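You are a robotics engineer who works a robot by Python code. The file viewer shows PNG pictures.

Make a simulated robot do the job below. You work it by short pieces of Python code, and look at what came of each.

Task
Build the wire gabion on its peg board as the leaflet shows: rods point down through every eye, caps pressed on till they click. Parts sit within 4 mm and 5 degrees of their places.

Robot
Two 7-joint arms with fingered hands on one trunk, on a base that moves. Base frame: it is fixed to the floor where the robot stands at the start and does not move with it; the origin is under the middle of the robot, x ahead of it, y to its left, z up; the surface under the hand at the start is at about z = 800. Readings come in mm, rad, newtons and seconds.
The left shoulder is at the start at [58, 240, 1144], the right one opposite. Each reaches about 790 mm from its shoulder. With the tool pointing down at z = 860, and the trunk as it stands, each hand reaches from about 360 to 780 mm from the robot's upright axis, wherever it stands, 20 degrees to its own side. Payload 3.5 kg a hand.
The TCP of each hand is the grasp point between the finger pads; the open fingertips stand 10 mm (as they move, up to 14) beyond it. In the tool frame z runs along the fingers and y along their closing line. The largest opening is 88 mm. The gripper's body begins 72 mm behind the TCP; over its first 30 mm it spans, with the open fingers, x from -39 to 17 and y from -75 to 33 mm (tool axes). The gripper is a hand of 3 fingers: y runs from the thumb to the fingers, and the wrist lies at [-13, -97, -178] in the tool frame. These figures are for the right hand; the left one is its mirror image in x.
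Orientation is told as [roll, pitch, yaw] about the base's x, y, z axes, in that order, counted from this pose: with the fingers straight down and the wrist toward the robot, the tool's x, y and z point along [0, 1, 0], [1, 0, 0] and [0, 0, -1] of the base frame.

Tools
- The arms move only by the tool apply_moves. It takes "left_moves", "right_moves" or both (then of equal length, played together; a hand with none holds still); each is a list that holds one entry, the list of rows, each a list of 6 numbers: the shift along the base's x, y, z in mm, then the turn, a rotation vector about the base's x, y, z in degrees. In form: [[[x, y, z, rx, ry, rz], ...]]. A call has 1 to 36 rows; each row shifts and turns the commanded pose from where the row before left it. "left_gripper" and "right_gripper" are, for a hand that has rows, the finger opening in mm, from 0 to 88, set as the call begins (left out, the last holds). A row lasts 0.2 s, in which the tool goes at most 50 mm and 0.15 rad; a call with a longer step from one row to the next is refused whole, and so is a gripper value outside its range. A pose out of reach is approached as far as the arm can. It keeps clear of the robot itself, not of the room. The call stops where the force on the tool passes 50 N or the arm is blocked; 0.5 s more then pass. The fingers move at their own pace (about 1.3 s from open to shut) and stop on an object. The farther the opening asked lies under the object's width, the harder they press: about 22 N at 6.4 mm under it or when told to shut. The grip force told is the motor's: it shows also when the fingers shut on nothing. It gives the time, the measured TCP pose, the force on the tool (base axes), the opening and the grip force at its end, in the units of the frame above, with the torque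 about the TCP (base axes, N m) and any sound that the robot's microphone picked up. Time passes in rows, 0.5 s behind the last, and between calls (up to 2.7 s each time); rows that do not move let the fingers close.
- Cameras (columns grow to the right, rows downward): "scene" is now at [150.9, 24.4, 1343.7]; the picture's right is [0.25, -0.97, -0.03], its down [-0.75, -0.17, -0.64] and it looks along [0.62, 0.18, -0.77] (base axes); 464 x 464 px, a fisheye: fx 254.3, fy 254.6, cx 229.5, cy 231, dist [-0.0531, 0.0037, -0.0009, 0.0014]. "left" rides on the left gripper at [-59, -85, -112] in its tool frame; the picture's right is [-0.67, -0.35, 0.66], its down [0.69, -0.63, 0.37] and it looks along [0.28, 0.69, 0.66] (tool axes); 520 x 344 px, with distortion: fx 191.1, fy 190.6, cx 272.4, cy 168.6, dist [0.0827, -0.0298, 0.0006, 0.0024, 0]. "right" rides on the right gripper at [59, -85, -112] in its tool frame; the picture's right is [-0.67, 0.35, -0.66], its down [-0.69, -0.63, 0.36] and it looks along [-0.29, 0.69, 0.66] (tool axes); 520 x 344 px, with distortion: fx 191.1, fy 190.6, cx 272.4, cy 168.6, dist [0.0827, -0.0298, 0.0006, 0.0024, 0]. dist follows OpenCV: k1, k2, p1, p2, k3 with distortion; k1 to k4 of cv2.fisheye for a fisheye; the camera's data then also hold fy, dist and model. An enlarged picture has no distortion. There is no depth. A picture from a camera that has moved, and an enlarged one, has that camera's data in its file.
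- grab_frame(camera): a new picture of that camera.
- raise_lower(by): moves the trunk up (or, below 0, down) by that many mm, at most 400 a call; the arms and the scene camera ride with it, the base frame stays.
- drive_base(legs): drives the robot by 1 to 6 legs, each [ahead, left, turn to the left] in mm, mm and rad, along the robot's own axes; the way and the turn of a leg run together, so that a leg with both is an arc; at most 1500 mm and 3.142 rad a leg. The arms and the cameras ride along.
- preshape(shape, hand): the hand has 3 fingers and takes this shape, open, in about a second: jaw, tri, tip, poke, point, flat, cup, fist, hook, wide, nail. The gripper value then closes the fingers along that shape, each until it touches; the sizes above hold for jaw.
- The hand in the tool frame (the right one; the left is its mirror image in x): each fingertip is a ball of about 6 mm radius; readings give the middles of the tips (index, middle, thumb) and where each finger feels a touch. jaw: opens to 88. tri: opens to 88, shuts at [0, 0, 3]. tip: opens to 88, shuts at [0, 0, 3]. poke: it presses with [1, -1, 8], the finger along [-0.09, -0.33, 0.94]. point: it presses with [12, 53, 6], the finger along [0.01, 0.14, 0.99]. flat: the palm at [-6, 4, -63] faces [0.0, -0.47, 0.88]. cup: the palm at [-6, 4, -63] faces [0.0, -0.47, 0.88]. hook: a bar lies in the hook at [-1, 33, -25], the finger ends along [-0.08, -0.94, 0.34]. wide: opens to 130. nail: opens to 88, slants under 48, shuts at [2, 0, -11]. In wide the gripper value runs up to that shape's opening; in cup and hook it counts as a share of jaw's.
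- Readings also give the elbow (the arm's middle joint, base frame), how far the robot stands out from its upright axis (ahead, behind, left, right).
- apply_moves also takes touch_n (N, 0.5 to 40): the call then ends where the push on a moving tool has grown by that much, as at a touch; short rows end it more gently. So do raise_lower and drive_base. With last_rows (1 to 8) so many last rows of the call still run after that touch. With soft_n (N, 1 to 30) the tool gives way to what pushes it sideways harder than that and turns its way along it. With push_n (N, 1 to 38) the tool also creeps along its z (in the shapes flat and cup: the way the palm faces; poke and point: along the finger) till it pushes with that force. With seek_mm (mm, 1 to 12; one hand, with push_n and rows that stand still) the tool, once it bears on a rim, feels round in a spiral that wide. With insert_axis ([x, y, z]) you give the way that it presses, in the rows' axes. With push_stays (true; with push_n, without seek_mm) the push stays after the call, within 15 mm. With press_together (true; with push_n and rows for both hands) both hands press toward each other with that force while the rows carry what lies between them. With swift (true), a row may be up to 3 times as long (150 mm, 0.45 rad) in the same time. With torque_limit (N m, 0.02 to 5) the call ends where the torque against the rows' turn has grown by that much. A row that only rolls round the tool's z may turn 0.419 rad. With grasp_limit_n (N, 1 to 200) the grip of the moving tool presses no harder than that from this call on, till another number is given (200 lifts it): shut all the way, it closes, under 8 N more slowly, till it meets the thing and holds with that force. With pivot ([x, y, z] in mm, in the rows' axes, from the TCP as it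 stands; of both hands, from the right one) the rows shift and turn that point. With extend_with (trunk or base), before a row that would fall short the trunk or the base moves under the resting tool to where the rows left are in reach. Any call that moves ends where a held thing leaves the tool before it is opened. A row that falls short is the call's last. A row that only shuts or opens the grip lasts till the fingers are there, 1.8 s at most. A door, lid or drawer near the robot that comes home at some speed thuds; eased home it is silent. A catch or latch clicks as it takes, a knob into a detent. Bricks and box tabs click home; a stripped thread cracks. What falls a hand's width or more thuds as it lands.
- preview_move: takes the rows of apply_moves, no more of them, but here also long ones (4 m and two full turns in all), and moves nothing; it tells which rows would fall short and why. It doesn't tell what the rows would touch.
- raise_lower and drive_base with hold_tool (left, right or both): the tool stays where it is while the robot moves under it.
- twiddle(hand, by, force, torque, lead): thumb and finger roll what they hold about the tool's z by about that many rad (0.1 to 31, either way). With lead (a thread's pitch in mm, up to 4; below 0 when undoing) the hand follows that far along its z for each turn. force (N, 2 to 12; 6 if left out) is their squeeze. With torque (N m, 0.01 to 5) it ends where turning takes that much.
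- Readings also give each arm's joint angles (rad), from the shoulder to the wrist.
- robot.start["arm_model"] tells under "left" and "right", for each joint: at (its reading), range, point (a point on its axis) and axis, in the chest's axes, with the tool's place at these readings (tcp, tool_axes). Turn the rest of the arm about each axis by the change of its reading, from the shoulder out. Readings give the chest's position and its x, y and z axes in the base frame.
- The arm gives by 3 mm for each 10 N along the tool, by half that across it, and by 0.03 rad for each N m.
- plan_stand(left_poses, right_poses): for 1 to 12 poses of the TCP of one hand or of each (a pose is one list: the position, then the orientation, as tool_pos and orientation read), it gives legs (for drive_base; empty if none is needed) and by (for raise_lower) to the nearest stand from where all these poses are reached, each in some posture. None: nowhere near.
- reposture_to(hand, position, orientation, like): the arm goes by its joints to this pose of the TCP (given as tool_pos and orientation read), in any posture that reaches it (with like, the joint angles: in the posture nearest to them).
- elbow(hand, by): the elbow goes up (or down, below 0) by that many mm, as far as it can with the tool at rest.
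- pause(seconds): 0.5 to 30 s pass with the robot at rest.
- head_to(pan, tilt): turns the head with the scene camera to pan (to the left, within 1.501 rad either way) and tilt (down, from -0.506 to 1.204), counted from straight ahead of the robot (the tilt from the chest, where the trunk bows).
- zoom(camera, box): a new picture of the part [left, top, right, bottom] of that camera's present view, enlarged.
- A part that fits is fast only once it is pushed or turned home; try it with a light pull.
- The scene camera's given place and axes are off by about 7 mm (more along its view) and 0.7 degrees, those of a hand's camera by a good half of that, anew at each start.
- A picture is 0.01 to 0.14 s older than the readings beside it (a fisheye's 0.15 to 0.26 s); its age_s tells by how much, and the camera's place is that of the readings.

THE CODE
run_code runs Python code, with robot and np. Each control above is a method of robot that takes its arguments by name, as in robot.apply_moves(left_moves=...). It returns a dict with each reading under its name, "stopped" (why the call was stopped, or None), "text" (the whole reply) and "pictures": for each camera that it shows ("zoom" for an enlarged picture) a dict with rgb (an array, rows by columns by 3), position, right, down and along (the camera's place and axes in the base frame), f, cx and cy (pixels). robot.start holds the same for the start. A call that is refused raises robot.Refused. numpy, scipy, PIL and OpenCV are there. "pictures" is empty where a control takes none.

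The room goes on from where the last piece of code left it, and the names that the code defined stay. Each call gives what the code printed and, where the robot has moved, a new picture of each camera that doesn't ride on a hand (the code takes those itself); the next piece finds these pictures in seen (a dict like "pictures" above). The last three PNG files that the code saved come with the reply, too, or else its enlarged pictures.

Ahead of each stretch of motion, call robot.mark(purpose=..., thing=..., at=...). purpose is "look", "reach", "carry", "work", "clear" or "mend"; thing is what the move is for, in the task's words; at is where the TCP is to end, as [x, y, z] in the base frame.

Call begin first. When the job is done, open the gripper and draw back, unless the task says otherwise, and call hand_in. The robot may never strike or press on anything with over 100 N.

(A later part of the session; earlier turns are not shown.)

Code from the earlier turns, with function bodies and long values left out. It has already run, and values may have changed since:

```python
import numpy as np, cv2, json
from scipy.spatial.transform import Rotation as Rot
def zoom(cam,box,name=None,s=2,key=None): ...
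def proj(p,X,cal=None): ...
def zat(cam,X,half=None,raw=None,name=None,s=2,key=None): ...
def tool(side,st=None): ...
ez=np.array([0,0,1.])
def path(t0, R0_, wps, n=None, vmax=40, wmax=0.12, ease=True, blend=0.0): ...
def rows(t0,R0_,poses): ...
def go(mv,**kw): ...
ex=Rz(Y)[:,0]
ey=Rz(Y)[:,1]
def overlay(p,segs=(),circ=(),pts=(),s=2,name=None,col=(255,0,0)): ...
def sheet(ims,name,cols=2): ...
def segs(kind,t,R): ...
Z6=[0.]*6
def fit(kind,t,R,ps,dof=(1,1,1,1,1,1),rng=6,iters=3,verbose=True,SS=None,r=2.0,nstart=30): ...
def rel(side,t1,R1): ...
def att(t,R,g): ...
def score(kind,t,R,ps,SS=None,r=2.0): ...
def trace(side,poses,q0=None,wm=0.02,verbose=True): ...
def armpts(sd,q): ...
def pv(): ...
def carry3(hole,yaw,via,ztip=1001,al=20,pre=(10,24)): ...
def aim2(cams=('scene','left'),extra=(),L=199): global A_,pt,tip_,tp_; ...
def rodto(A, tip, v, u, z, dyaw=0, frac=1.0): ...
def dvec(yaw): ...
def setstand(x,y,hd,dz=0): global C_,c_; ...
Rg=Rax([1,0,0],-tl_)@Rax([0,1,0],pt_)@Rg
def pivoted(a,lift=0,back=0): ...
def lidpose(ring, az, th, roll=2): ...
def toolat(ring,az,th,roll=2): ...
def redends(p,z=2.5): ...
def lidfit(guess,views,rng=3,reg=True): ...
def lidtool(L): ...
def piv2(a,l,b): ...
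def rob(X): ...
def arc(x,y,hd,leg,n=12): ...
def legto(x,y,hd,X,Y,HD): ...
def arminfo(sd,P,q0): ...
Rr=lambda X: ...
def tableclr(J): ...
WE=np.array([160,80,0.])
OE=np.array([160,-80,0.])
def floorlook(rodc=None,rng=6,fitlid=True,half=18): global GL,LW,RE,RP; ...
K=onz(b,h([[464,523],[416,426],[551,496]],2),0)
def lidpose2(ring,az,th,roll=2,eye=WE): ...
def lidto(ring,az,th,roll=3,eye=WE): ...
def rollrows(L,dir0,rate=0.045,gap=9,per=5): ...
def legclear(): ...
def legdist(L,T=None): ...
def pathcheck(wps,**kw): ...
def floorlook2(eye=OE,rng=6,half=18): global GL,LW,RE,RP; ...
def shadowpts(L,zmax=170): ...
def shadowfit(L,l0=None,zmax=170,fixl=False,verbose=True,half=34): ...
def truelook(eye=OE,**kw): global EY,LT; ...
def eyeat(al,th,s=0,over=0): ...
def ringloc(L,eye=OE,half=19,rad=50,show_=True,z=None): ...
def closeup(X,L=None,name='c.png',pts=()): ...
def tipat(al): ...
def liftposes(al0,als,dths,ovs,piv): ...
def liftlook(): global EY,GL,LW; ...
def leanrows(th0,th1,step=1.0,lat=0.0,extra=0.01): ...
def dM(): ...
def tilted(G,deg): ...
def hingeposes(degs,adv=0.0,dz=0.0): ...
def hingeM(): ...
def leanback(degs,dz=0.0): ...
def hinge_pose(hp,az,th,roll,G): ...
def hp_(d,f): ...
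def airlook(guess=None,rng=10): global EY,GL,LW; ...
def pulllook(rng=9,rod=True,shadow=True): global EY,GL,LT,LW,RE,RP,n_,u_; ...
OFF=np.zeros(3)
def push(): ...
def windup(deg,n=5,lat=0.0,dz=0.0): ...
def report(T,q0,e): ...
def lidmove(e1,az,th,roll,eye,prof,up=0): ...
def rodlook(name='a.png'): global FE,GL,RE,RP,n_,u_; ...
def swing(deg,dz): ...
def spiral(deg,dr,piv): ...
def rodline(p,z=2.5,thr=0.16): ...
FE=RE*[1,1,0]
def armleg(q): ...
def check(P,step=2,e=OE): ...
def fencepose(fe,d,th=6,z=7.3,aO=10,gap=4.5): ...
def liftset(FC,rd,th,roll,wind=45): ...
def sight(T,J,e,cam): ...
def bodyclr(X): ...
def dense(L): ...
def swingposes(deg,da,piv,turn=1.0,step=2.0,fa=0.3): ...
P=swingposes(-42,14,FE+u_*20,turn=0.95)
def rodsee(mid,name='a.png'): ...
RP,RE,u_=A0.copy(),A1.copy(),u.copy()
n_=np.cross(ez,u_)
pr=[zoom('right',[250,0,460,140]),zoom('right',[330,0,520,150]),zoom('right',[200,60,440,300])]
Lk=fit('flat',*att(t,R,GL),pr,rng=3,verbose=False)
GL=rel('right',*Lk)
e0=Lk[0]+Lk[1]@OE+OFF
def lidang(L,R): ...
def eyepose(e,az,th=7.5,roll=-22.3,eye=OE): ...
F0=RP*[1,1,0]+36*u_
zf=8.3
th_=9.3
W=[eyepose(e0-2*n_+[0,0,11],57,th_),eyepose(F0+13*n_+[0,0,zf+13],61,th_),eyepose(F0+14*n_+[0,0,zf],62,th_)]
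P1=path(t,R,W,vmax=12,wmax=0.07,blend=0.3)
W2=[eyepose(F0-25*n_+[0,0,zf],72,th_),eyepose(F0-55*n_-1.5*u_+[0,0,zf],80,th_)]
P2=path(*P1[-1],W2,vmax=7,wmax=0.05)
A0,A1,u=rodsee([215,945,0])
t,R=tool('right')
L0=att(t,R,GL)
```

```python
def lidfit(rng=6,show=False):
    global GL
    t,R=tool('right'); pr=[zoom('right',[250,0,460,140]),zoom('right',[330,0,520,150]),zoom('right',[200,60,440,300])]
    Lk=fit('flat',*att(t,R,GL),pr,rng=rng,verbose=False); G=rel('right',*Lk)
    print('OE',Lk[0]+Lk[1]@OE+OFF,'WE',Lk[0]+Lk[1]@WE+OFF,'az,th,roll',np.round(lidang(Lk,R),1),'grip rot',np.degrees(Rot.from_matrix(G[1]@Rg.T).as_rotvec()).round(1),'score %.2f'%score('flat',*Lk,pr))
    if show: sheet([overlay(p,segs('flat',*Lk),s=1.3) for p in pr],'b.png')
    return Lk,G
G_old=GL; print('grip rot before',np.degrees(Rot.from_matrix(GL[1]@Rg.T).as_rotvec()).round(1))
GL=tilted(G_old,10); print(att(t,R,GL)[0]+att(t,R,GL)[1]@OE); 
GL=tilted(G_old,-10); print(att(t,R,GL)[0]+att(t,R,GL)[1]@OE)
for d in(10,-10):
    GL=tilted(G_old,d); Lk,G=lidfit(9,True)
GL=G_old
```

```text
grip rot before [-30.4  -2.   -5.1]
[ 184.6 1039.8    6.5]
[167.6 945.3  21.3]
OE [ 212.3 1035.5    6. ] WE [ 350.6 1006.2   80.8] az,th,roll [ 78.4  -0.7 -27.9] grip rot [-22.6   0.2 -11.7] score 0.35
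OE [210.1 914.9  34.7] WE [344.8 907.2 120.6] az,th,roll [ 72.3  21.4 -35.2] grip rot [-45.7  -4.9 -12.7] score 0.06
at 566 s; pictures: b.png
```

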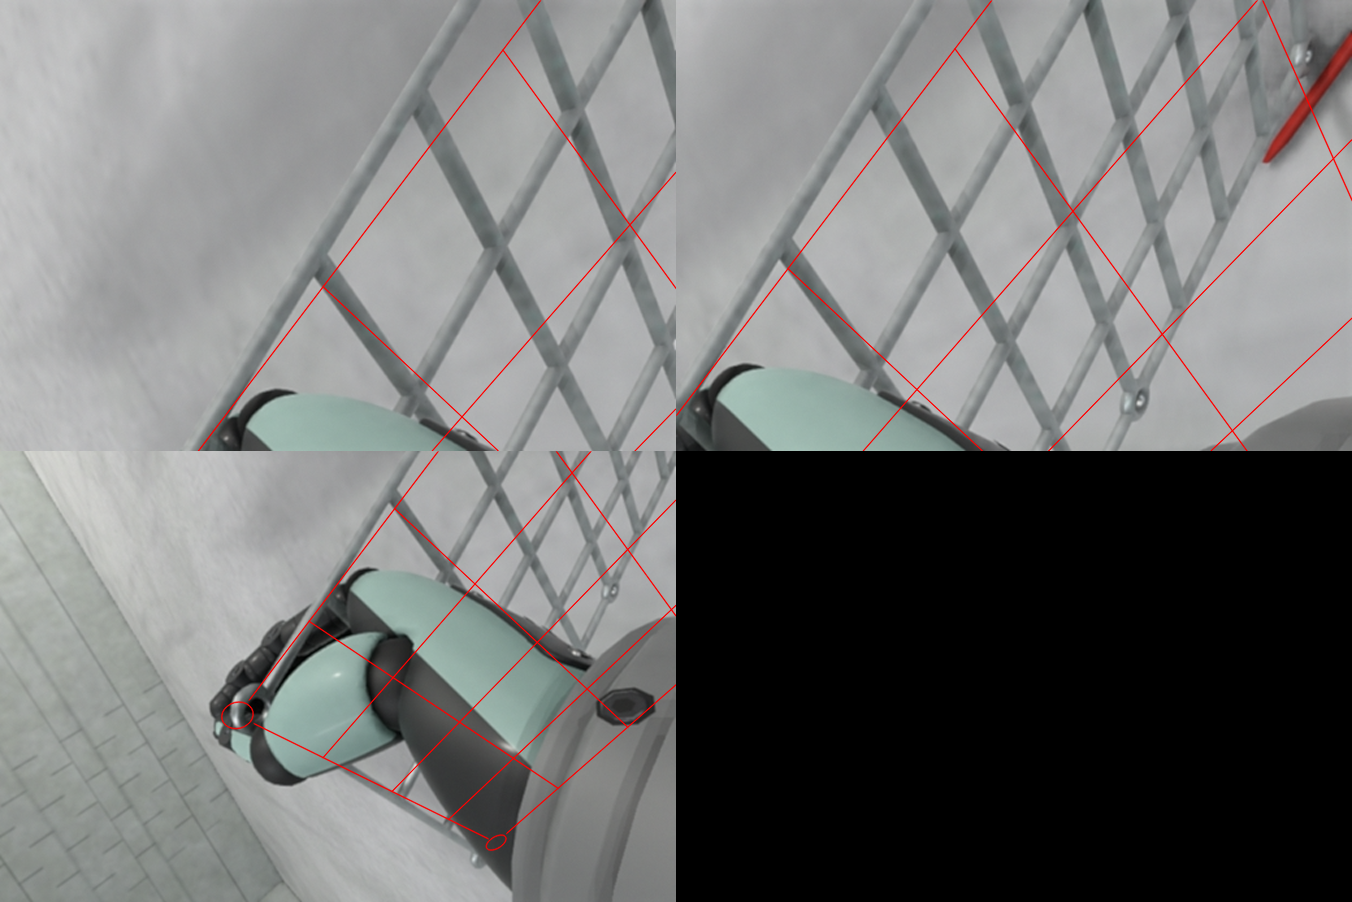

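```python
GL=tilted(G_old,10); Lk,GL=lidfit(9)
t,R=tool('right')
robot.mark(purpose='mend',thing='rod on the floor',at=[float(v) for v in t+[0,0,5]])
r=go({'right_moves':[[[0,0,1.0,0,0,0]]*5+[Z6,Z6]]})
best=None; G0=GL
for d in(0,-4,-8):
    GL=tilted(G0,d); Lk,G=lidfit(6)
GL=G0
A0,A1,u=rodsee([225,965,0])
```

```text
OE [ 212.2 1035.5    6. ] WE [ 350.6 1006.2   80.8] az,th,roll [ 78.4  -0.7 -27.9] grip rot [-22.6   0.2 -11.7] score 0.35
stopped: None clock 567.1
right [190.7, 1074.0, 365.1] [151.89, 56.61, 65.37] F [1.0, -0.5, -2.2] M [0.15, -0.03, 0.01] w 5.2 g 22.0 q [0.431, 0.883, -1.236, 0.869, -0.604, -1.621, 0.136] elb [173.8, 831.1, 641.4]
  > left_mean force: [-0.08, 0.09, -0.17]
  > right_mean force: [0.04, -0.34, -2.4]
  > right_touch: [[7.4, 19.1, -60.2], [-8.8, 22.8, -58.7], [2.0, -17.8, -34.8]]
  > right joints allow a turn about the tool's z of: [0.698, -0.698]
OE [ 168.6 1005.5   10.6] WE [316.  983.5  68.7] az,th,roll [ 79.3   5.7 -21.4] grip rot [-27.   -0.2  -5.7] score 0.36
OE [ 168.7 1005.4   10.6] WE [316.1 983.4  68.8] az,th,roll [ 79.3   5.7 -21.5] grip rot [-27.   -0.2  -5.8] score 0.36
OE [ 168.7 1005.4   10.6] WE [316.1 983.5  68.8] az,th,roll [ 79.3   5.7 -21.4] grip rot [-27.   -0.2  -5.8] score 0.36
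scene [143.6 999.1   2.5] [316.5 922.9   2.5] 188.9 dir -23.78
left [139.7 999.2   2.5] [321.4 918.9   2.5] 198.6 dir -23.84
at 567 s; pictures: scene, a.png
```

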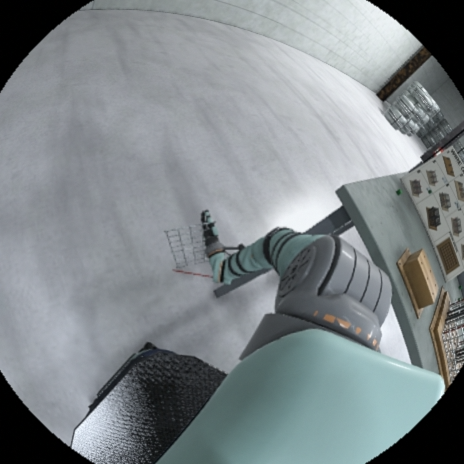

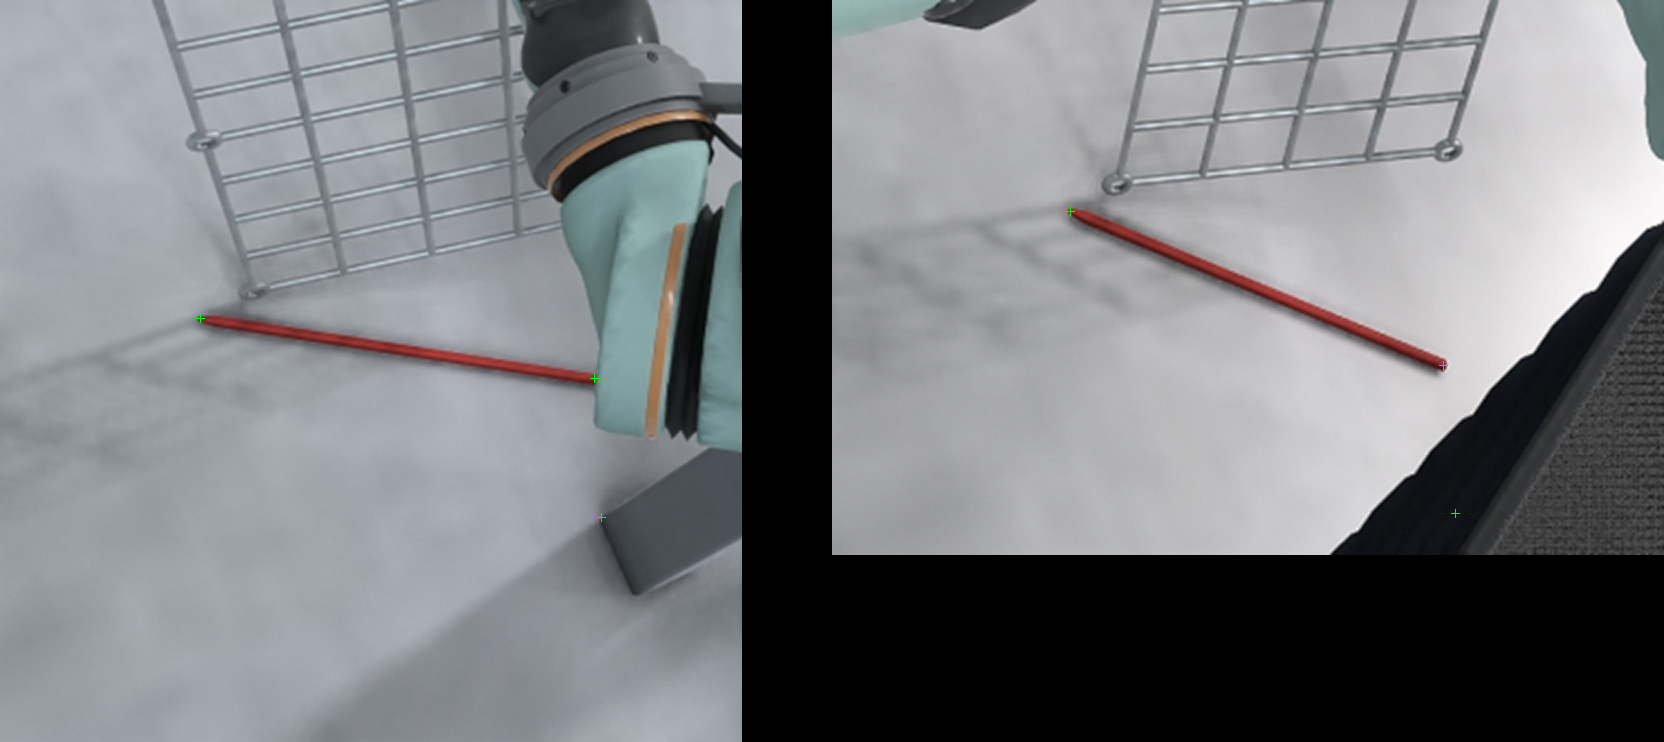

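```python
Lk,GL=lidfit(6); e0=Lk[0]+Lk[1]@OE+OFF
RP,u_=A0.copy(),u.copy(); n_=np.cross(ez,u_); RE=RP+200*u_; FE=RE*[1,1,0]; print(RE)
t,R=tool('right'); zf=9.3; th_=4; ro=-21.4
def rodpt(fe,d,a,n,z): uu=dvec(d); return np.array([fe[0],fe[1],0.])+(a-200)*uu+n*np.cross(ez,uu)+[0,0,z]
W=[eyepose(e0+[0,0,10],79,5,ro),eyepose(rodpt(FE,-23.8,6,-12,20),76,th_,ro),eyepose(rodpt(FE,-23.8,6,-13,zf),75,th_,ro)]
P1=path(t,R,W,vmax=13,wmax=0.07,blend=0.3)
W2=[eyepose(rodpt(FE+[2,3,0]*np.array(f_),-23.8-21*f_,6,-4.5,zf),75-21*f_,th_,ro) for f_ in(0.25,0.5,0.75,1)]
P2=path(*P1[-1],W2,vmax=8,wmax=0.05)
qs=check(P1+P2,3)
print('roll')
fe=FE+[2,3,0]
W3=[eyepose(rodpt(fe,-44,60,n,zf),az,th_,ro) for n,az in((13,52),(-20,62),(-60,78),(-95,90))]
check(W3,1);
```

```text
OE [ 168.5 1005.5   10.6] WE [316.  983.5  68.7] az,th,roll [ 79.3   5.7 -21.4] grip rot [-27.   -0.2  -5.7] score 0.36
[326.7 918.5   2.5]
0 OE [ 168.5 1005.5   15.5] WE [315.9 982.8  73.6] lid-leg 119 wrist [177. 870. 360.] arm-leg 118 cam-leg 90 err 0.1 reach 585 [0.42, 0.9, -1.22, 0.92, -0.6, -1.64, 0.12]
3 OE [148.8 989.4  20.1] WE [294.6 958.9  78.3] lid-leg 97 wrist [150. 846. 362.] arm-leg 114 cam-leg 92 err 0.1 reach 566 [0.37, 0.9, -1.16, 1.06, -0.54, -1.75, 0.04]
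6 OE [145.5 988.3   9.3] WE [290.  951.8  67.5] lid-leg 91 wrist [140. 844. 351.] arm-leg 125 cam-leg 96 err 0.1 reach 572 [0.38, 0.84, -1.14, 1.0, -0.53, -1.75, 0.04]
9 OE [ 155.2 1009.2    9.3] WE [296.5 961.6  67.5] lid-leg 99 wrist [139. 866. 351.] arm-leg 130 cam-leg 102 err 0.1 reach 578 [0.41, 0.84, -1.11, 0.95, -0.49, -1.69, 0.01]
12 OE [ 166.9 1028.4    9.3] WE [302.  965.6  67.5] lid-leg 102 wrist [135. 888. 351.] arm-leg 137 cam-leg 109 err 0.1 reach 584 [0.43, 0.83, -1.07, 0.9, -0.42, -1.65, -0.02]
15 OE [ 180.5 1046.4    9.3] WE [307.9 969.   67.5] lid-leg 105 wrist [133. 910. 351.] arm-leg 144 cam-leg 116 err 0.1 reach 592 [0.47, 0.81, -1.03, 0.84, -0.35, -1.6, -0.06]
17 OE [ 187.8 1055.     9.3] WE [310.7 970.7  67.5] lid-leg 106 wrist [132. 922. 351.] arm-leg 149 cam-leg 120 err 0.1 reach 597 [0.48, 0.8, -1.01, 0.79, -0.32, -1.57, -0.08]
roll
0 OE [ 237.  1028.1    9.3] WE [356.9 939.6  67.5] lid-leg 78 wrist [177. 897. 351.] arm-leg 124 cam-leg 71 err 0.1 reach 603 [0.42, 0.82, -1.04, 0.74, -0.3, -1.56, 0.03]
1 OE [ 214.1 1004.3    9.3] WE [347.5 938.   67.5] lid-leg 75 wrist [178. 865. 351.] arm-leg 119 cam-leg 59 err 0.1 reach 592 [0.37, 0.84, -1.09, 0.84, -0.41, -1.65, 0.09]
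2 OE [186.3 975.6   9.3] WE [332.8 948.6  67.5] lid-leg 85 wrist [190. 832. 351.] arm-leg 111 cam-leg 51 err 0.1 reach 588 [0.35, 0.85, -1.2, 0.88, -0.6, -1.73, 0.19]
3 OE [162.  950.4   9.3] WE [310.9 954.5  67.5] lid-leg 93 wrist [196. 810. 351.] arm-leg 106 cam-leg 54 err 0.1 reach 585 [0.34, 0.85, -1.27, 0.9, -0.73, -1.81, 0.23]
at 567 s; pictures: 5907_zoom.png, 5908_zoom.png, 5909_zoom.png
```

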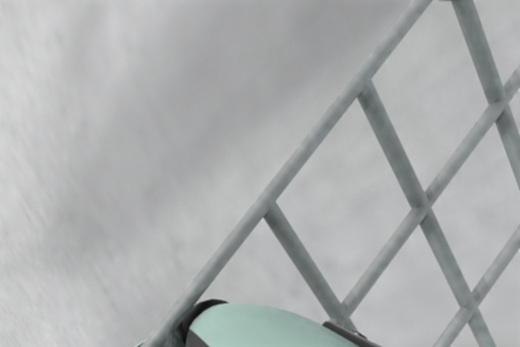

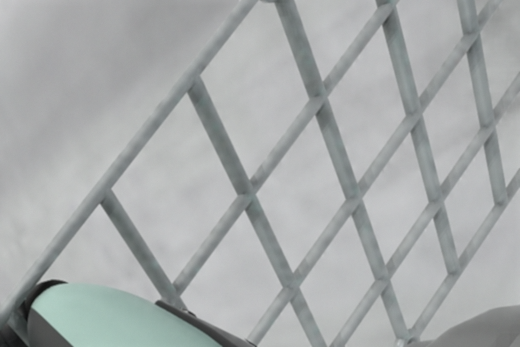

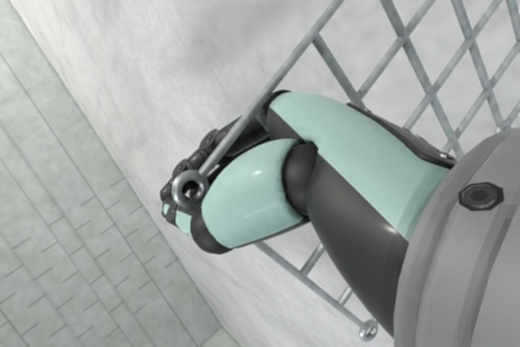

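```python
def boxleg(X):
    d=np.atleast_2d(X)-np.array([296.0,839.6,0]); v=d@ex; uu=d@ey
    return np.hypot(np.maximum(np.maximum(-v,v-38),0),np.maximum(np.maximum(-17-uu,uu-22),0)).min()
def check(P,step=2,e=OE):
    qs=trace('right',P,verbose=False)
    for i in list(range(0,len(P)-1,step))+[len(P)-1]:
        T=P[i]; L=att(*T,GL); J,tt,_=armpts('right',qs[i]); cam=T[0]+T[1]@[59,-85,-112]
        print(i,'OE',L[0]+L[1]@OE+OFF,'WE',L[0]+L[1]@WE+OFF,'lid-leg',legdist(L,T),'wrist',J[5].round(0),'arm-leg %.0f'%boxleg(np.linspace(J[3],J[5],12)),'cam-leg %.0f'%boxleg(cam),'body %.0f'%bodyclr(rob(dense(L))),'err %.1f'%np.linalg.norm(tt-T[0]),qs[i].round(2).tolist())
    return qs
robot.mark(purpose='mend',thing='rod on the floor',at=[float(v) for v in P2[-1][0]])
r=go({'right_moves':[rows(t,R,P1+[P1[-1]]+P2)+[Z6,Z6]]})
A0,A1,u=rodsee([255,990,0]); Lk,GL=lidfit(6)
```

```text
stopped: None clock 571.5
right [230.2, 1100.6, 365.4] [151.89, 54.72, 40.34] F [0.8, -0.7, -3.0] M [0.14, -0.05, 0.02] w 5.6 g 22.2 q [0.487, 0.798, -1.018, 0.78, -0.326, -1.567, -0.082] elb [149.1, 836.1, 627.3]
  > left_mean force: [-0.16, 0.02, 0.26]
  > right_mean force: [0.5, -0.18, -2.75]
  > right_touch: [[8.2, 18.8, -60.2], [-10.2, 22.1, -58.5], [1.3, -15.6, -34.9]]
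  > right joints allow a turn about the tool's z of: [1.047, -0.349]
scene [ 179.9 1058.1    2.5] [337.4 935.9   2.5] 199.3 dir -37.81
left [ 175.9 1057.9    2.5] [332.6 936.    2.5] 198.6 dir -37.88
OE [ 187.7 1046.7    9.4] WE [312.1 966.1  69.7] az,th,roll [ 54.9   5.3 -22.2] grip rot [-28.2  -1.4  -5.5] score 0.34
at 572 s; pictures: scene, a.png
```

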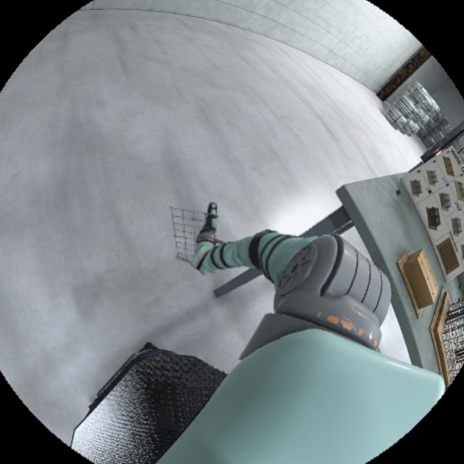

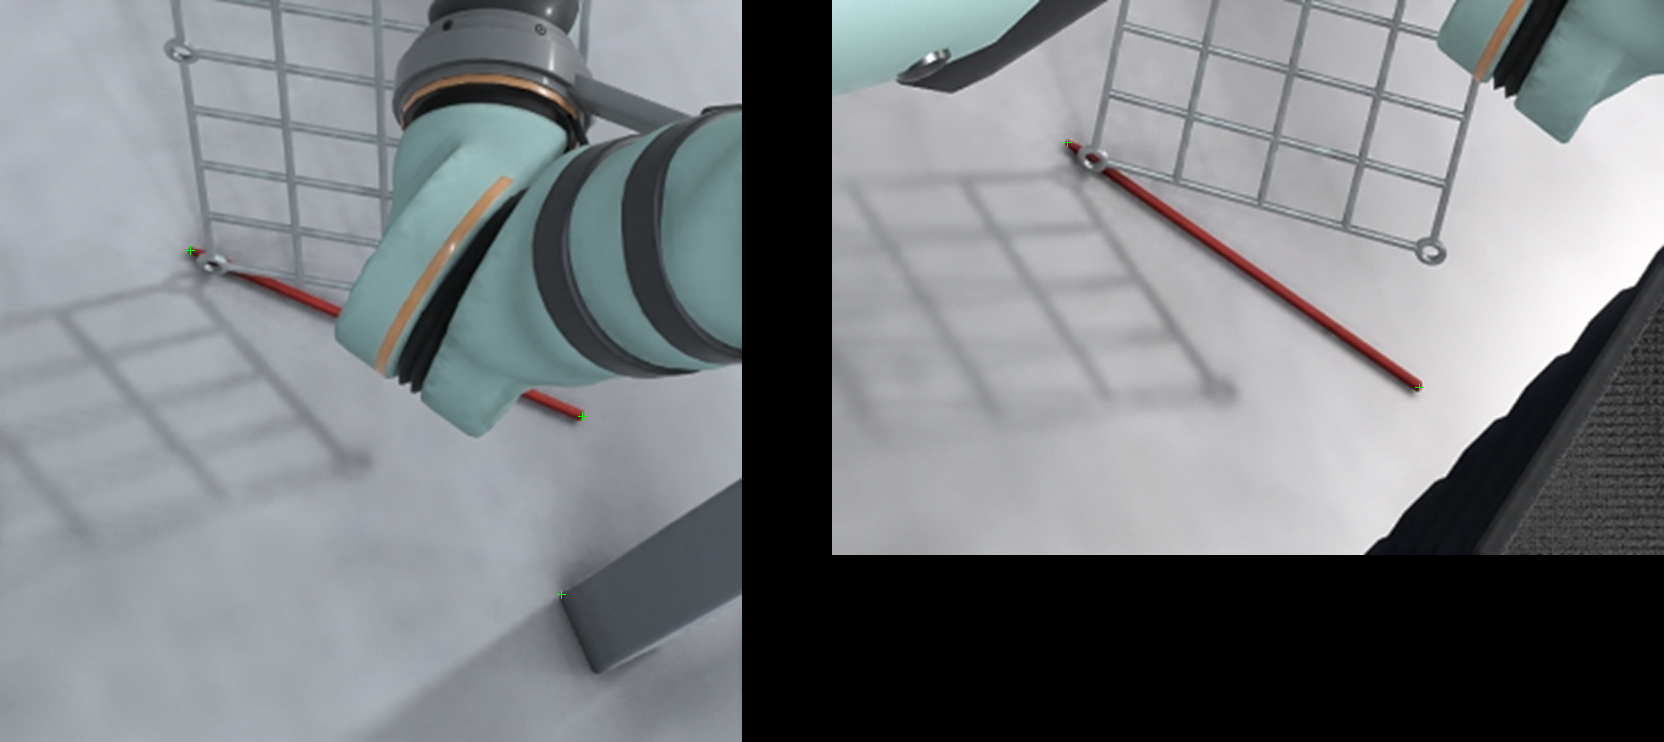

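```python
e0=Lk[0]+Lk[1]@OE+OFF
RP,u_=A0.copy(),u.copy(); n_=np.cross(ez,u_); RE=RP+200*u_; FE=RE*[1,1,0]; print('a %.1f n %.1f'%((e0-RP)@u_,(e0-RP)@n_))
t,R=tool('right'); zf=9.5; th_=5.3; ro=-22.2
ea=e0+17*n_-5*u_; fe=FE+3*n_; d=-41.8
P0=path(t,R,[eyepose(ea,52,th_,ro)],vmax=7)
W=[eyepose(ea-1.5*n_+12*u_+[0,0,12],52,th_,ro),eyepose(rodpt(fe,d,50,14,22),53,th_,ro),eyepose(rodpt(fe,d,52,16,zf),54,th_,ro)]
P1=path(*P0[-1],W,vmax=14,wmax=0.07,blend=0.3)
W2=[eyepose(rodpt(fe,d,52,n,zf),az,th_,ro) for n,az in((-15,62),(-40,71))]
P2=path(*P1[-1],W2,vmax=7,wmax=0.05)
qs=check(P0+P1+P2,3)
robot.mark(purpose='mend',thing='rod on the floor',at=[float(v) for v in P2[-1][0]])
assert min(boxleg(T[0]+T[1]@[59,-85,-112]) for T in P0+P1+P2)>55
r=go({'right_moves':[rows(t,R,P0+P1+[P1[-1]]+P2)+[Z6]]})
A0,A1,u=rodsee([235,975,0]); Lk,GL=lidfit(6)
```

```text
a 13.1 n -4.2
0 OE [ 188.8 1049.4    9.4] WE [312.5 967.8  69.7] lid-leg 103 wrist [133. 926. 350.] arm-leg 149 cam-leg 120 body 366 err 0.1 [0.5, 0.8, -1.02, 0.77, -0.32, -1.56, -0.09]
3 OE [ 194.2 1063.2    9.4] WE [314.4 976.4  69.6] lid-leg 111 wrist [134. 942. 350.] arm-leg 158 cam-leg 130 body 380 err 0.1 [0.53, 0.78, -1.01, 0.69, -0.3, -1.51, -0.11]
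6 OE [ 217.8 1051.9   21.7] WE [338.7 966.   81.9] lid-leg 100 wrist [158. 931. 363.] arm-leg 132 cam-leg 107 body 386 err 0.1 [0.46, 0.85, -0.99, 0.8, -0.3, -1.54, -0.08]
9 OE [ 240.1 1048.4    9.5] WE [363.2 965.8  69.7] lid-leg 105 wrist [184. 925. 351.] arm-leg 127 cam-leg 95 body 398 err 0.1 [0.5, 0.78, -1.06, 0.57, -0.38, -1.43, 0.02]
12 OE [ 229.2 1036.2    9.5] WE [358.  962.8  69.7] lid-leg 101 wrist [182. 909. 351.] arm-leg 121 cam-leg 87 body 381 err 0.1 [0.46, 0.8, -1.07, 0.66, -0.42, -1.49, 0.04]
15 OE [ 216.5 1022.     9.5] WE [351.7 961.   69.7] lid-leg 98 wrist [182. 891. 351.] arm-leg 116 cam-leg 78 body 362 err 0.1 [0.43, 0.82, -1.09, 0.74, -0.47, -1.55, 0.07]
18 OE [ 204.7 1008.8    9.5] WE [345.8 963.2  69.7] lid-leg 100 wrist [185. 875. 351.] arm-leg 110 cam-leg 72 body 339 err 0.1 [0.4, 0.84, -1.12, 0.78, -0.54, -1.6, 0.11]
19 OE [ 202.8 1006.6    9.5] WE [344.7 963.7  69.7] lid-leg 100 wrist [185. 873. 351.] arm-leg 109 cam-leg 72 body 335 err 0.1 [0.4, 0.84, -1.13, 0.79, -0.55, -1.61, 0.12]
stopped: None clock 576.4
right [228.5, 1069.5, 365.0] [152.52, 54.55, 56.67] F [-0.1, -0.5, -2.1] M [0.08, -0.03, -0.03] w 5.6 g 21.8 q [0.41, 0.838, -1.157, 0.787, -0.52, -1.623, 0.14] elb [170.1, 818.9, 634.5]
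  > right_touch: [[8.7, 19.5, -59.7], [-10.8, 21.9, -60.3], [0.5, -15.1, -33.6]]
  > right joints allow a turn about the tool's z of: [0.698, -0.524]
scene [ 152.8 1017.9    2.5] [315.3 925.4   2.5] 187.0 dir -29.65
left [ 148.7 1017.1    2.5] [320.8 918.7   2.5] 198.2 dir -29.78
OE [ 196.9 1001.    10.6] WE [339.3 958.6  70.1] az,th,roll [ 70.7   6.7 -22. ] grip rot [-29.8  -1.8  -5.2] score 0.34
at 576 s; pictures: scene, a.png
```

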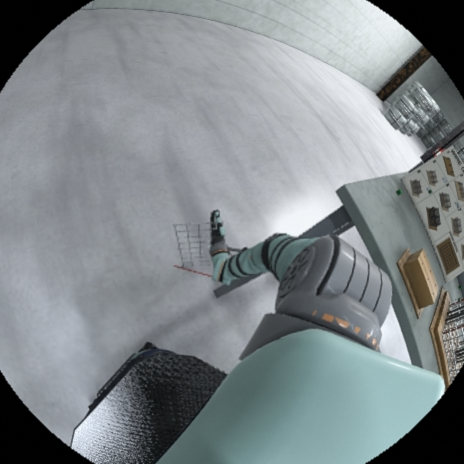

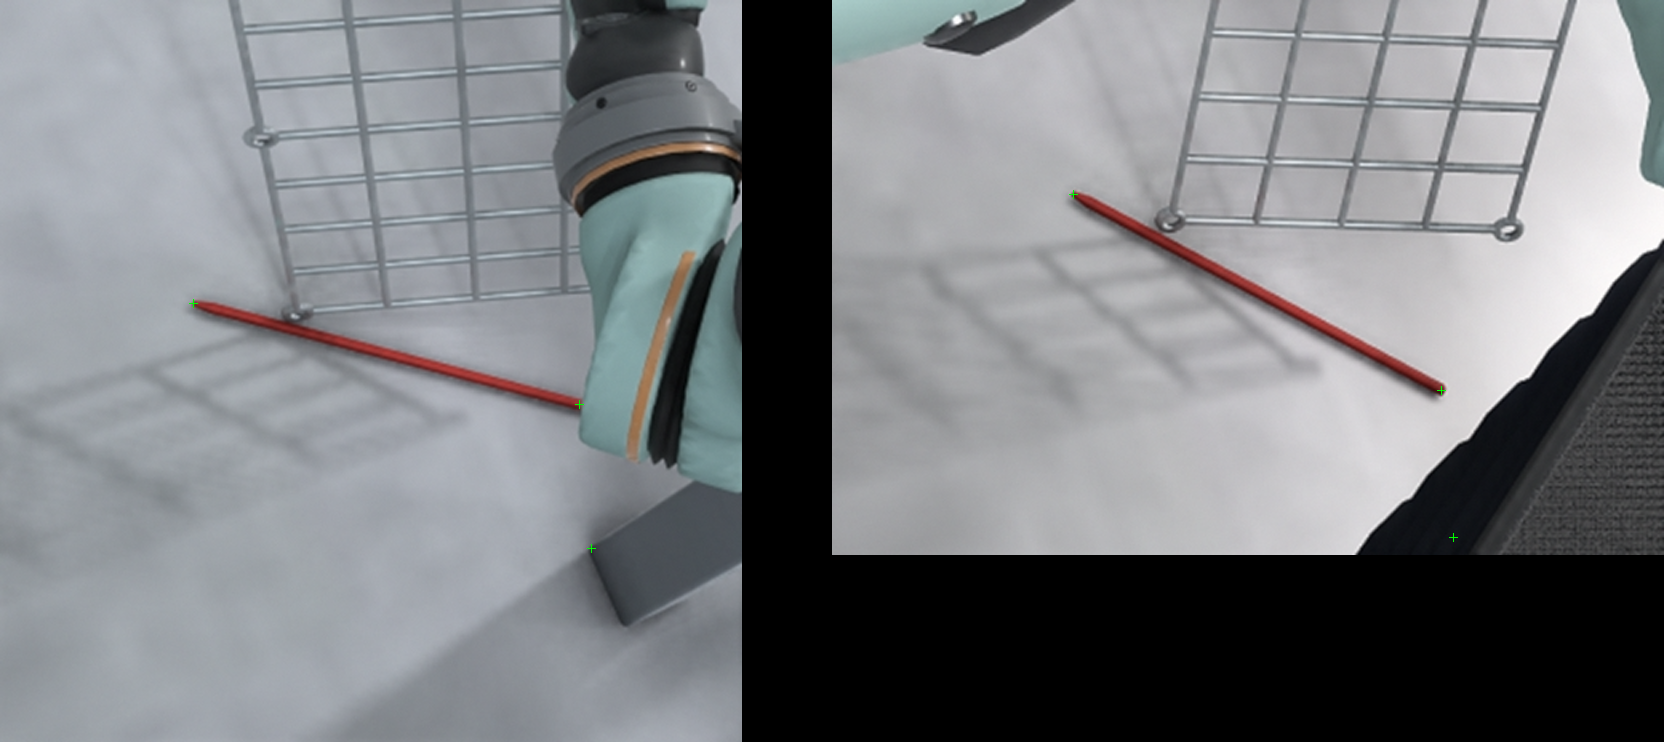

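```python
e0=Lk[0]+Lk[1]@OE+OFF
RP,u_=A0.copy(),u.copy(); n_=np.cross(ez,u_); RE=RP+200*u_; FE=RE*[1,1,0]; d=np.degrees(np.arctan2(u_[1],u_[0])); print(FE,d)
t,R=tool('right'); zf=9.3; th_=6.7; ro=-22.0
W=[eyepose(e0+2*n_-8*u_+[0,0,11],70,th_,ro),eyepose(rodpt(FE,d,4,-10,21),68,th_,ro),eyepose(rodpt(FE,d,1.5,-11,zf),67,th_,ro)]
P1=path(t,R,W,vmax=16,wmax=0.07,blend=0.3)
robot.mark(purpose='mend',thing='rod on the floor',at=[float(v) for v in P1[-1][0]])
r=go({'right_moves':[rows(t,R,P1)+[Z6,Z6]]})
Lk,GL=lidfit(4); e0=Lk[0]+Lk[1]@OE+OFF; print('a %.1f n %.1f'%((e0-RP)@u_,(e0-RP)@n_))
def tipview(X,name='a.png',L=None):
    ims=[]
    for cam,hf in(('scene',19),('left',22)):
        p=zat(cam,X,half=hf)
        if p is None: continue
        uv=proj(p,X)[0]; a=overlay(p,segs('flat',*L) if L is not None else (),s=4); x,y=int(uv[0]*4),int(uv[1]*4); ims.append(a[max(y-300,0):y+300,max(x-350,0):x+350])
    sheet(ims,name)
tipview(RP)
```

```text
[326.6 918.9   0. ] -29.64507018375574
stopped: None clock 577.9
right [183.8, 1073.8, 363.3] [152.35, 54.83, 52.83] F [0.2, -0.3, -3.0] M [0.15, -0.07, -0.01] w 5.3 g 21.9 q [0.433, 0.827, -1.093, 0.93, -0.44, -1.676, -0.019] elb [164.1, 824.3, 631.9]
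  > left_mean force: [0.05, -0.33, -0.07]
  > right_mean force: [-0.04, -0.04, -3.25]
  > right_touch: [[6.9, 19.0, -59.6], [-9.8, 21.9, -59.6], [0.7, -15.6, -34.1]]
  > right joints allow a turn about the tool's z of: [1.047, -0.698]
OE [ 151.1 1004.8    8. ] WE [290.1 953.8  68.6] az,th,roll [ 67.1   6.7 -22.4] grip rot [-29.5  -2.   -5.6] score 0.35
a 5.0 n -12.2
at 578 s; pictures: scene, a.png
```

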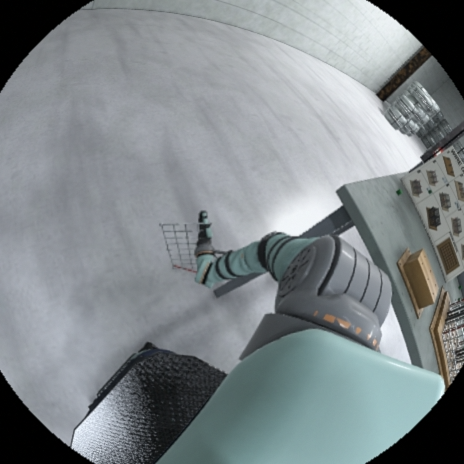

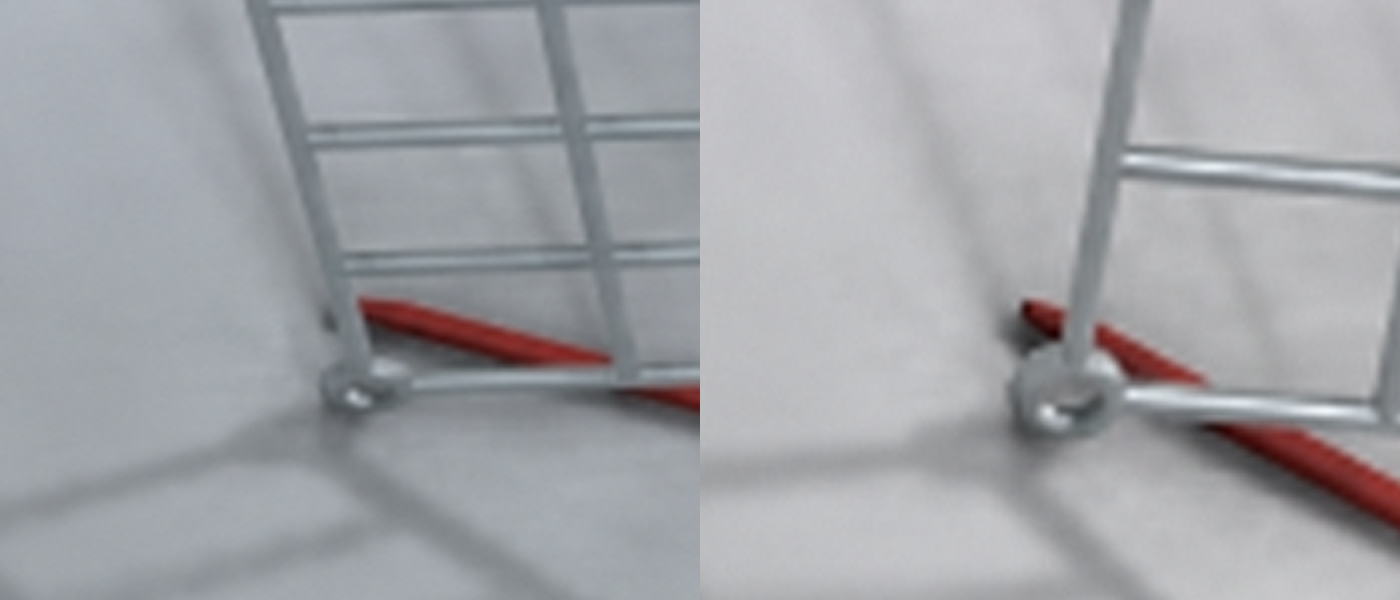

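```python
t,R=tool('right'); zf=8.5; th_=6.7; ro=-22.4
W2=[eyepose(rodpt(FE,d,0.5,-5,zf),66,th_,ro)]+[eyepose(rodpt(FE,d-12*f_,0.5,-3.5,zf),66-13*f_,th_,ro) for f_ in(0.25,0.5,0.75,1)]
P2=path(t,R,W2,vmax=6,wmax=0.05)
robot.mark(purpose='mend',thing='rod on the floor',at=[float(v) for v in P2[-1][0]])
r=go({'right_moves':[rows(t,R,P2)+[Z6,Z6]]})
A0,A1,u=rodsee([250,985,0],'b.png'); Lk,GL=lidfit(4); e0=Lk[0]+Lk[1]@OE+OFF; print('a %.1f n %.1f'%((e0-A0)@u,(e0-A0)@np.cross(ez,u))); tipview(A0)
```

```text
stopped: None clock 580.6
right [224.8, 1108.4, 363.6] [152.23, 54.77, 38.5] F [-0.1, 0.4, -2.7] M [0.15, -0.06, 0.0] w 5.2 g 22.5 q [0.517, 0.784, -1.0, 0.763, -0.295, -1.562, -0.113] elb [137.8, 837.5, 622.2]
  > left_mean force: [-0.27, 0.43, -0.11]
  > right_mean force: [0.46, 0.7, -3.0]
  > right_touch: [[6.8, 19.1, -60.3], [-10.0, 22.3, -60.6], [1.4, -14.5, -33.2]]
  > right joints allow a turn about the tool's z of: [1.047, -0.349]
scene [ 179.1 1043.6    2.5] [325.9 918.3   2.5] 193.0 dir -40.47
left [ 175.6 1043.8    2.5] [321.7 918.2   2.5] 192.7 dir -40.68
OE [ 173.1 1046.5    9.1] WE [295.4 963.   69.7] az,th,roll [ 52.6   7.6 -22.4] grip rot [-30.4  -1.9  -5.4] score 0.33
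a -6.5 n -1.7
at 581 s; pictures: scene, b.png, a.png
```

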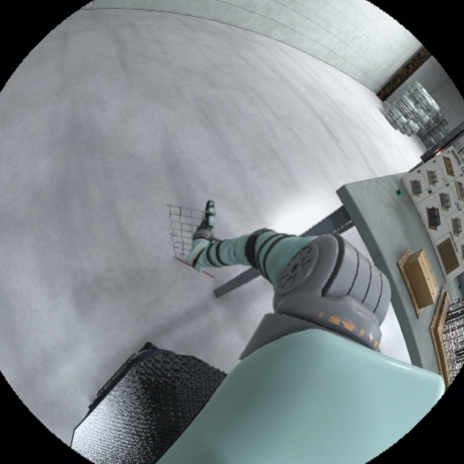

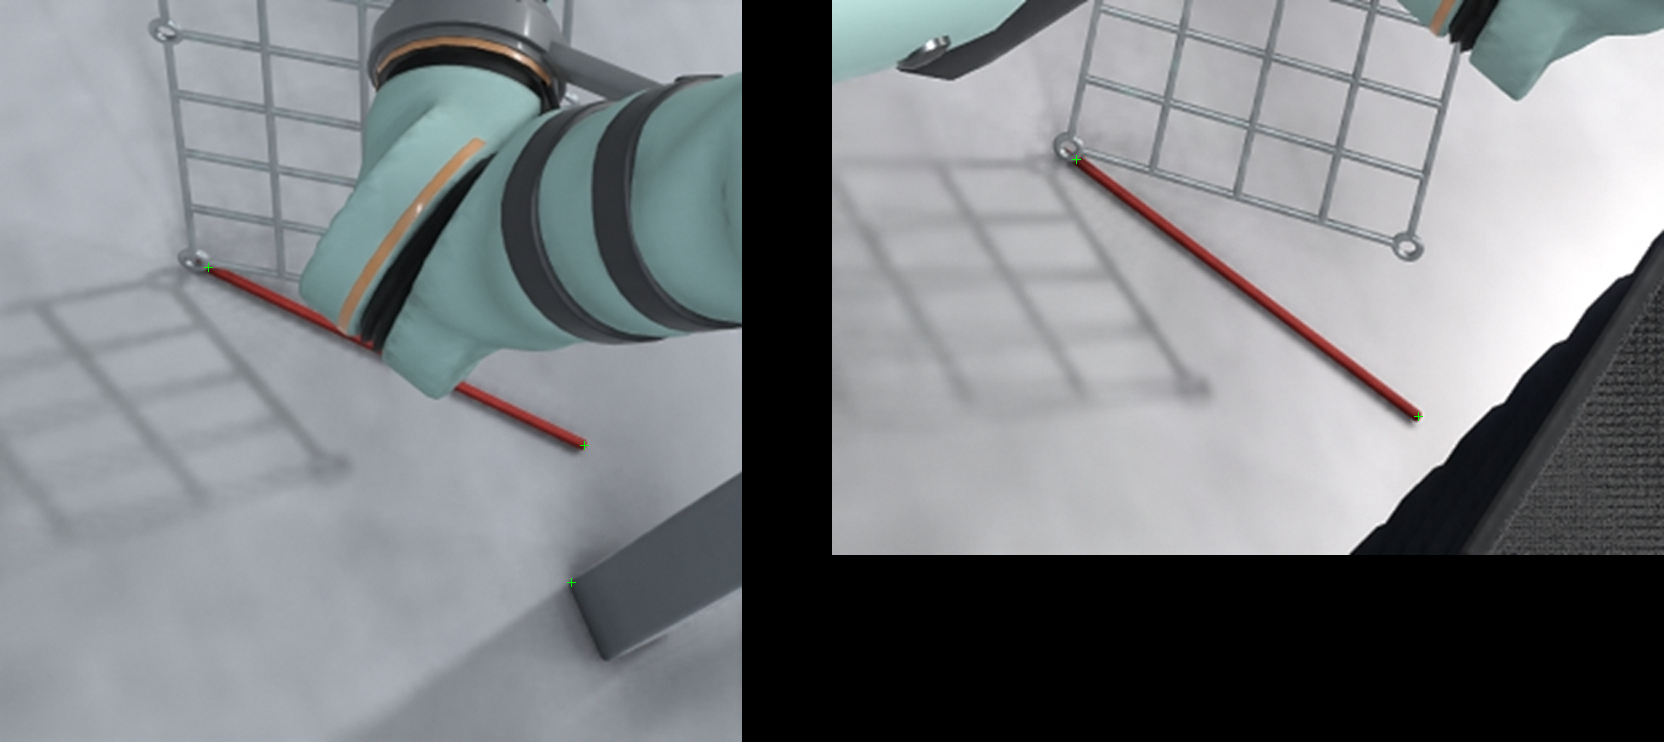

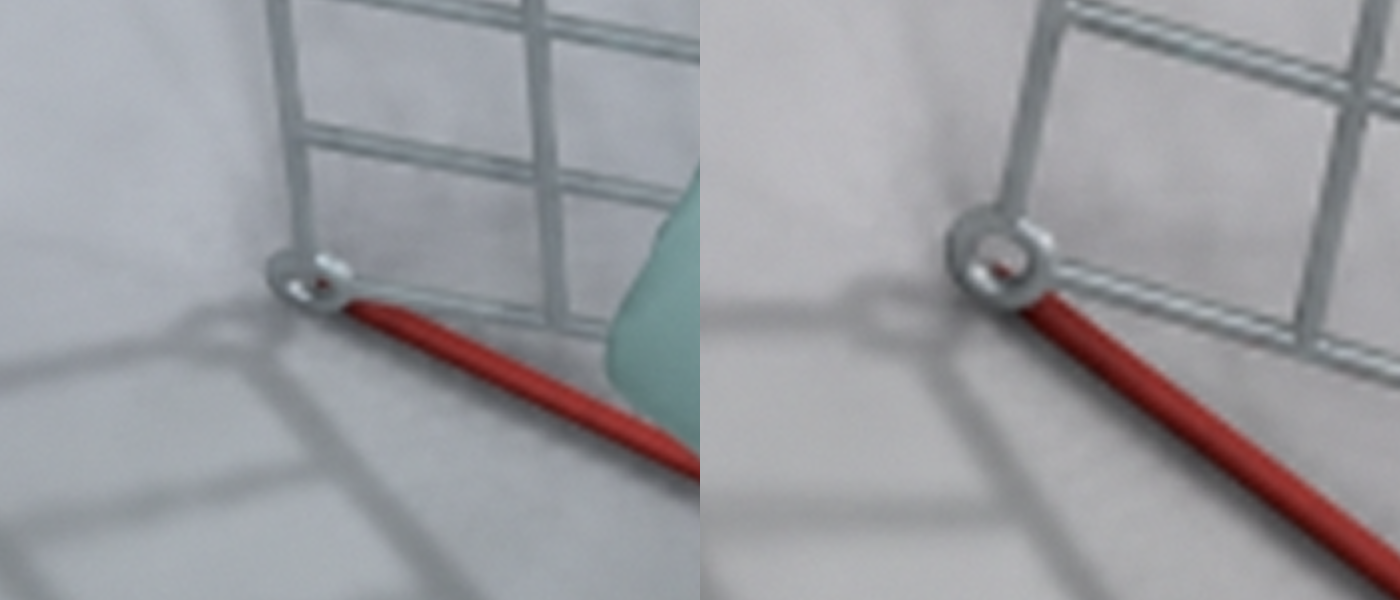

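```python
FE=np.array([326.3,918.1,0]); d=-40.5
t,R=tool('right'); zf=8.7; th_=7.6; ro=-22.4
W2=[eyepose(rodpt(FE,d-14*f_,1.2,-2.0,zf),52.6-14*f_,th_,ro) for f_ in(0.25,0.5,0.75,1)]
P2=path(t,R,W2,vmax=6,wmax=0.05); qs=check(P2,3); assert qs[-1][3]>0.45
robot.mark(purpose='mend',thing='rod on the floor',at=[float(v) for v in P2[-1][0]])
r=go({'right_moves':[rows(t,R,P2)+[Z6,Z6]]})
A0,A1,u=rodsee([265,1000,0],'b.png'); Lk,GL=lidfit(4); e0=Lk[0]+Lk[1]@OE+OFF; print('a %.1f n %.1f'%((e0-A1)@u+199.6,(e0-A0)@np.cross(ez,u)))
```

```text
0 OE [ 175.  1048.2    9. ] WE [296.2 963.1  69.6] lid-leg 100 wrist [122. 937. 349.] arm-leg 159 cam-leg 133 body 357 err 0.1 [0.53, 0.77, -1.0, 0.73, -0.29, -1.55, -0.12]
3 OE [ 186.4 1059.2    8.7] WE [300.5 964.8  69.1] lid-leg 100 wrist [125. 952. 348.] arm-leg 169 cam-leg 136 body 372 err 0.1 [0.56, 0.75, -0.98, 0.64, -0.26, -1.5, -0.14]
6 OE [ 198.5 1070.3    8.7] WE [304.4 966.8  69.1] lid-leg 102 wrist [128. 969. 348.] arm-leg 182 cam-leg 141 body 385 err 0.1 [0.61, 0.71, -0.97, 0.5, -0.23, -1.42, -0.16]
9 OE [ 209.2 1078.8    8.7] WE [307.8 968.2  69.1] lid-leg 103 wrist [132. 982. 349.] arm-leg 196 cam-leg 145 body 394 err 0.2 [0.68, 0.65, -0.98, 0.31, -0.22, -1.32, -0.17]
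Traceback (most recent call last):
  File "code361", line 4, in <module>
    P2=path(t,R,W2,vmax=6,wmax=0.05); qs=check(P2,3); assert qs[-1][3]>0.45
                                                             ^^^^^^^^^^^^^^
AssertionError
at 581 s; pictures: none, as the robot has not moved
```

```python
W2=[eyepose(rodpt(FE,d-14*f_,0.8,-2.0,zf),52.6-10*f_,7.6-6*f_,ro) for f_ in(0.25,0.5,0.75,1)]
P2=path(t,R,W2,vmax=6,wmax=0.05); qs=check(P2,3); assert qs[-1][3]>0.45
robot.mark(purpose='mend',thing='rod on the floor',at=[float(v) for v in P2[-1][0]])
r=go({'right_moves':[rows(t,R,P2)+[Z6,Z6]]})
A0,A1,u=rodsee([265,1000,0],'b.png'); Lk,GL=lidfit(4); e0=Lk[0]+Lk[1]@OE+OFF; print('a %.1f n %.1f'%((e0-A1)@u+199.6,(e0-A0)@np.cross(ez,u)))
```

```text
0 OE [ 176.5 1050.     8.9] WE [296.9 963.8  69.5] lid-leg 100 wrist [121. 936. 347.] arm-leg 161 cam-leg 132 body 359 err 0.1 [0.53, 0.76, -1.0, 0.72, -0.29, -1.56, -0.11]
3 OE [ 197.6 1070.1    8.7] WE [305.8 969.2  69.6] lid-leg 104 wrist [116. 948. 338.] arm-leg 184 cam-leg 136 body 386 err 0.1 [0.58, 0.68, -0.96, 0.55, -0.26, -1.57, -0.1]
5 OE [ 209.  1079.1    8.7] WE [310.4 971.4  69.6] lid-leg 106 wrist [113. 954. 334.] arm-leg 197 cam-leg 139 body 397 err 0.1 [0.63, 0.62, -0.95, 0.41, -0.25, -1.55, -0.09]
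Traceback (most recent call last):
  File "code362", line 2, in <module>
    P2=path(t,R,W2,vmax=6,wmax=0.05); qs=check(P2,3); assert qs[-1][3]>0.45
                                                             ^^^^^^^^^^^^^^
AssertionError
at 581 s; pictures: none, as the robot has not moved
```

```python
for az in(30,38,46,54):
    for th in(3,8):
        for rr in(-10,-16,-22,-30):
            T=eyepose(rodpt(FE,-54.5,0.8,-2.0,zf),az,th,rr); q=trace('right',[P2[2],T,T],verbose=False)[-1]; L=att(*T,GL)
            print(az,th,rr,'q4 %.2f'%q[3],'cam %.0f'%boxleg(T[0]+T[1]@[59,-85,-112]),'lid',legdist(L,T),end=' | ')
        print()
```

```text
30 3 -10 q4 0.38 cam 87 lid 79 | 30 3 -16 q4 0.40 cam 120 lid 83 | 30 3 -22 q4 0.26 cam 156 lid 88 | 30 3 -30 q4 0.20 cam 207 lid 98 | 
30 8 -10 q4 0.38 cam 76 lid 80 | 30 8 -16 q4 0.38 cam 112 lid 85 | 30 8 -22 q4 0.24 cam 150 lid 91 | 30 8 -30 q4 0.20 cam 203 lid 101 | 
38 3 -10 q4 0.30 cam 68 lid 90 | 38 3 -16 q4 0.42 cam 105 lid 94 | 38 3 -22 q4 0.38 cam 143 lid 99 | 38 3 -30 q4 0.21 cam 196 lid 108 | 
38 8 -10 q4 0.26 cam 69 lid 92 | 38 8 -16 q4 0.36 cam 106 lid 96 | 38 8 -22 q4 0.29 cam 144 lid 102 | 38 8 -30 q4 0.21 cam 196 lid 112 | 
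46 3 -10 q4 0.22 cam 58 lid 104 | 46 3 -16 q4 0.37 cam 94 lid 108 | 46 3 -22 q4 0.42 cam 132 lid 112 | 46 3 -30 q4 0.25 cam 185 lid 120 | 
46 8 -10 q4 0.21 cam 73 lid 106 | 46 8 -16 q4 0.27 cam 105 lid 110 | 46 8 -22 q4 0.31 cam 141 lid 116 | 46 8 -30 q4 0.22 cam 191 lid 125 | 
54 3 -10 q4 0.21 cam 60 lid 122 | 54 3 -16 q4 0.25 cam 90 lid 125 | 54 3 -22 q4 0.40 cam 124 lid 128 | 54 3 -30 q4 0.36 cam 174 lid 135 | 
54 8 -10 q4 0.20 cam 84 lid 124 | 54 8 -16 q4 0.22 cam 110 lid 128 | 54 8 -22 q4 0.28 cam 140 lid 133 | 54 8 -30 q4 0.25 cam 186 lid 141 |
at 581 s; pictures: none, as the robot has not moved
```

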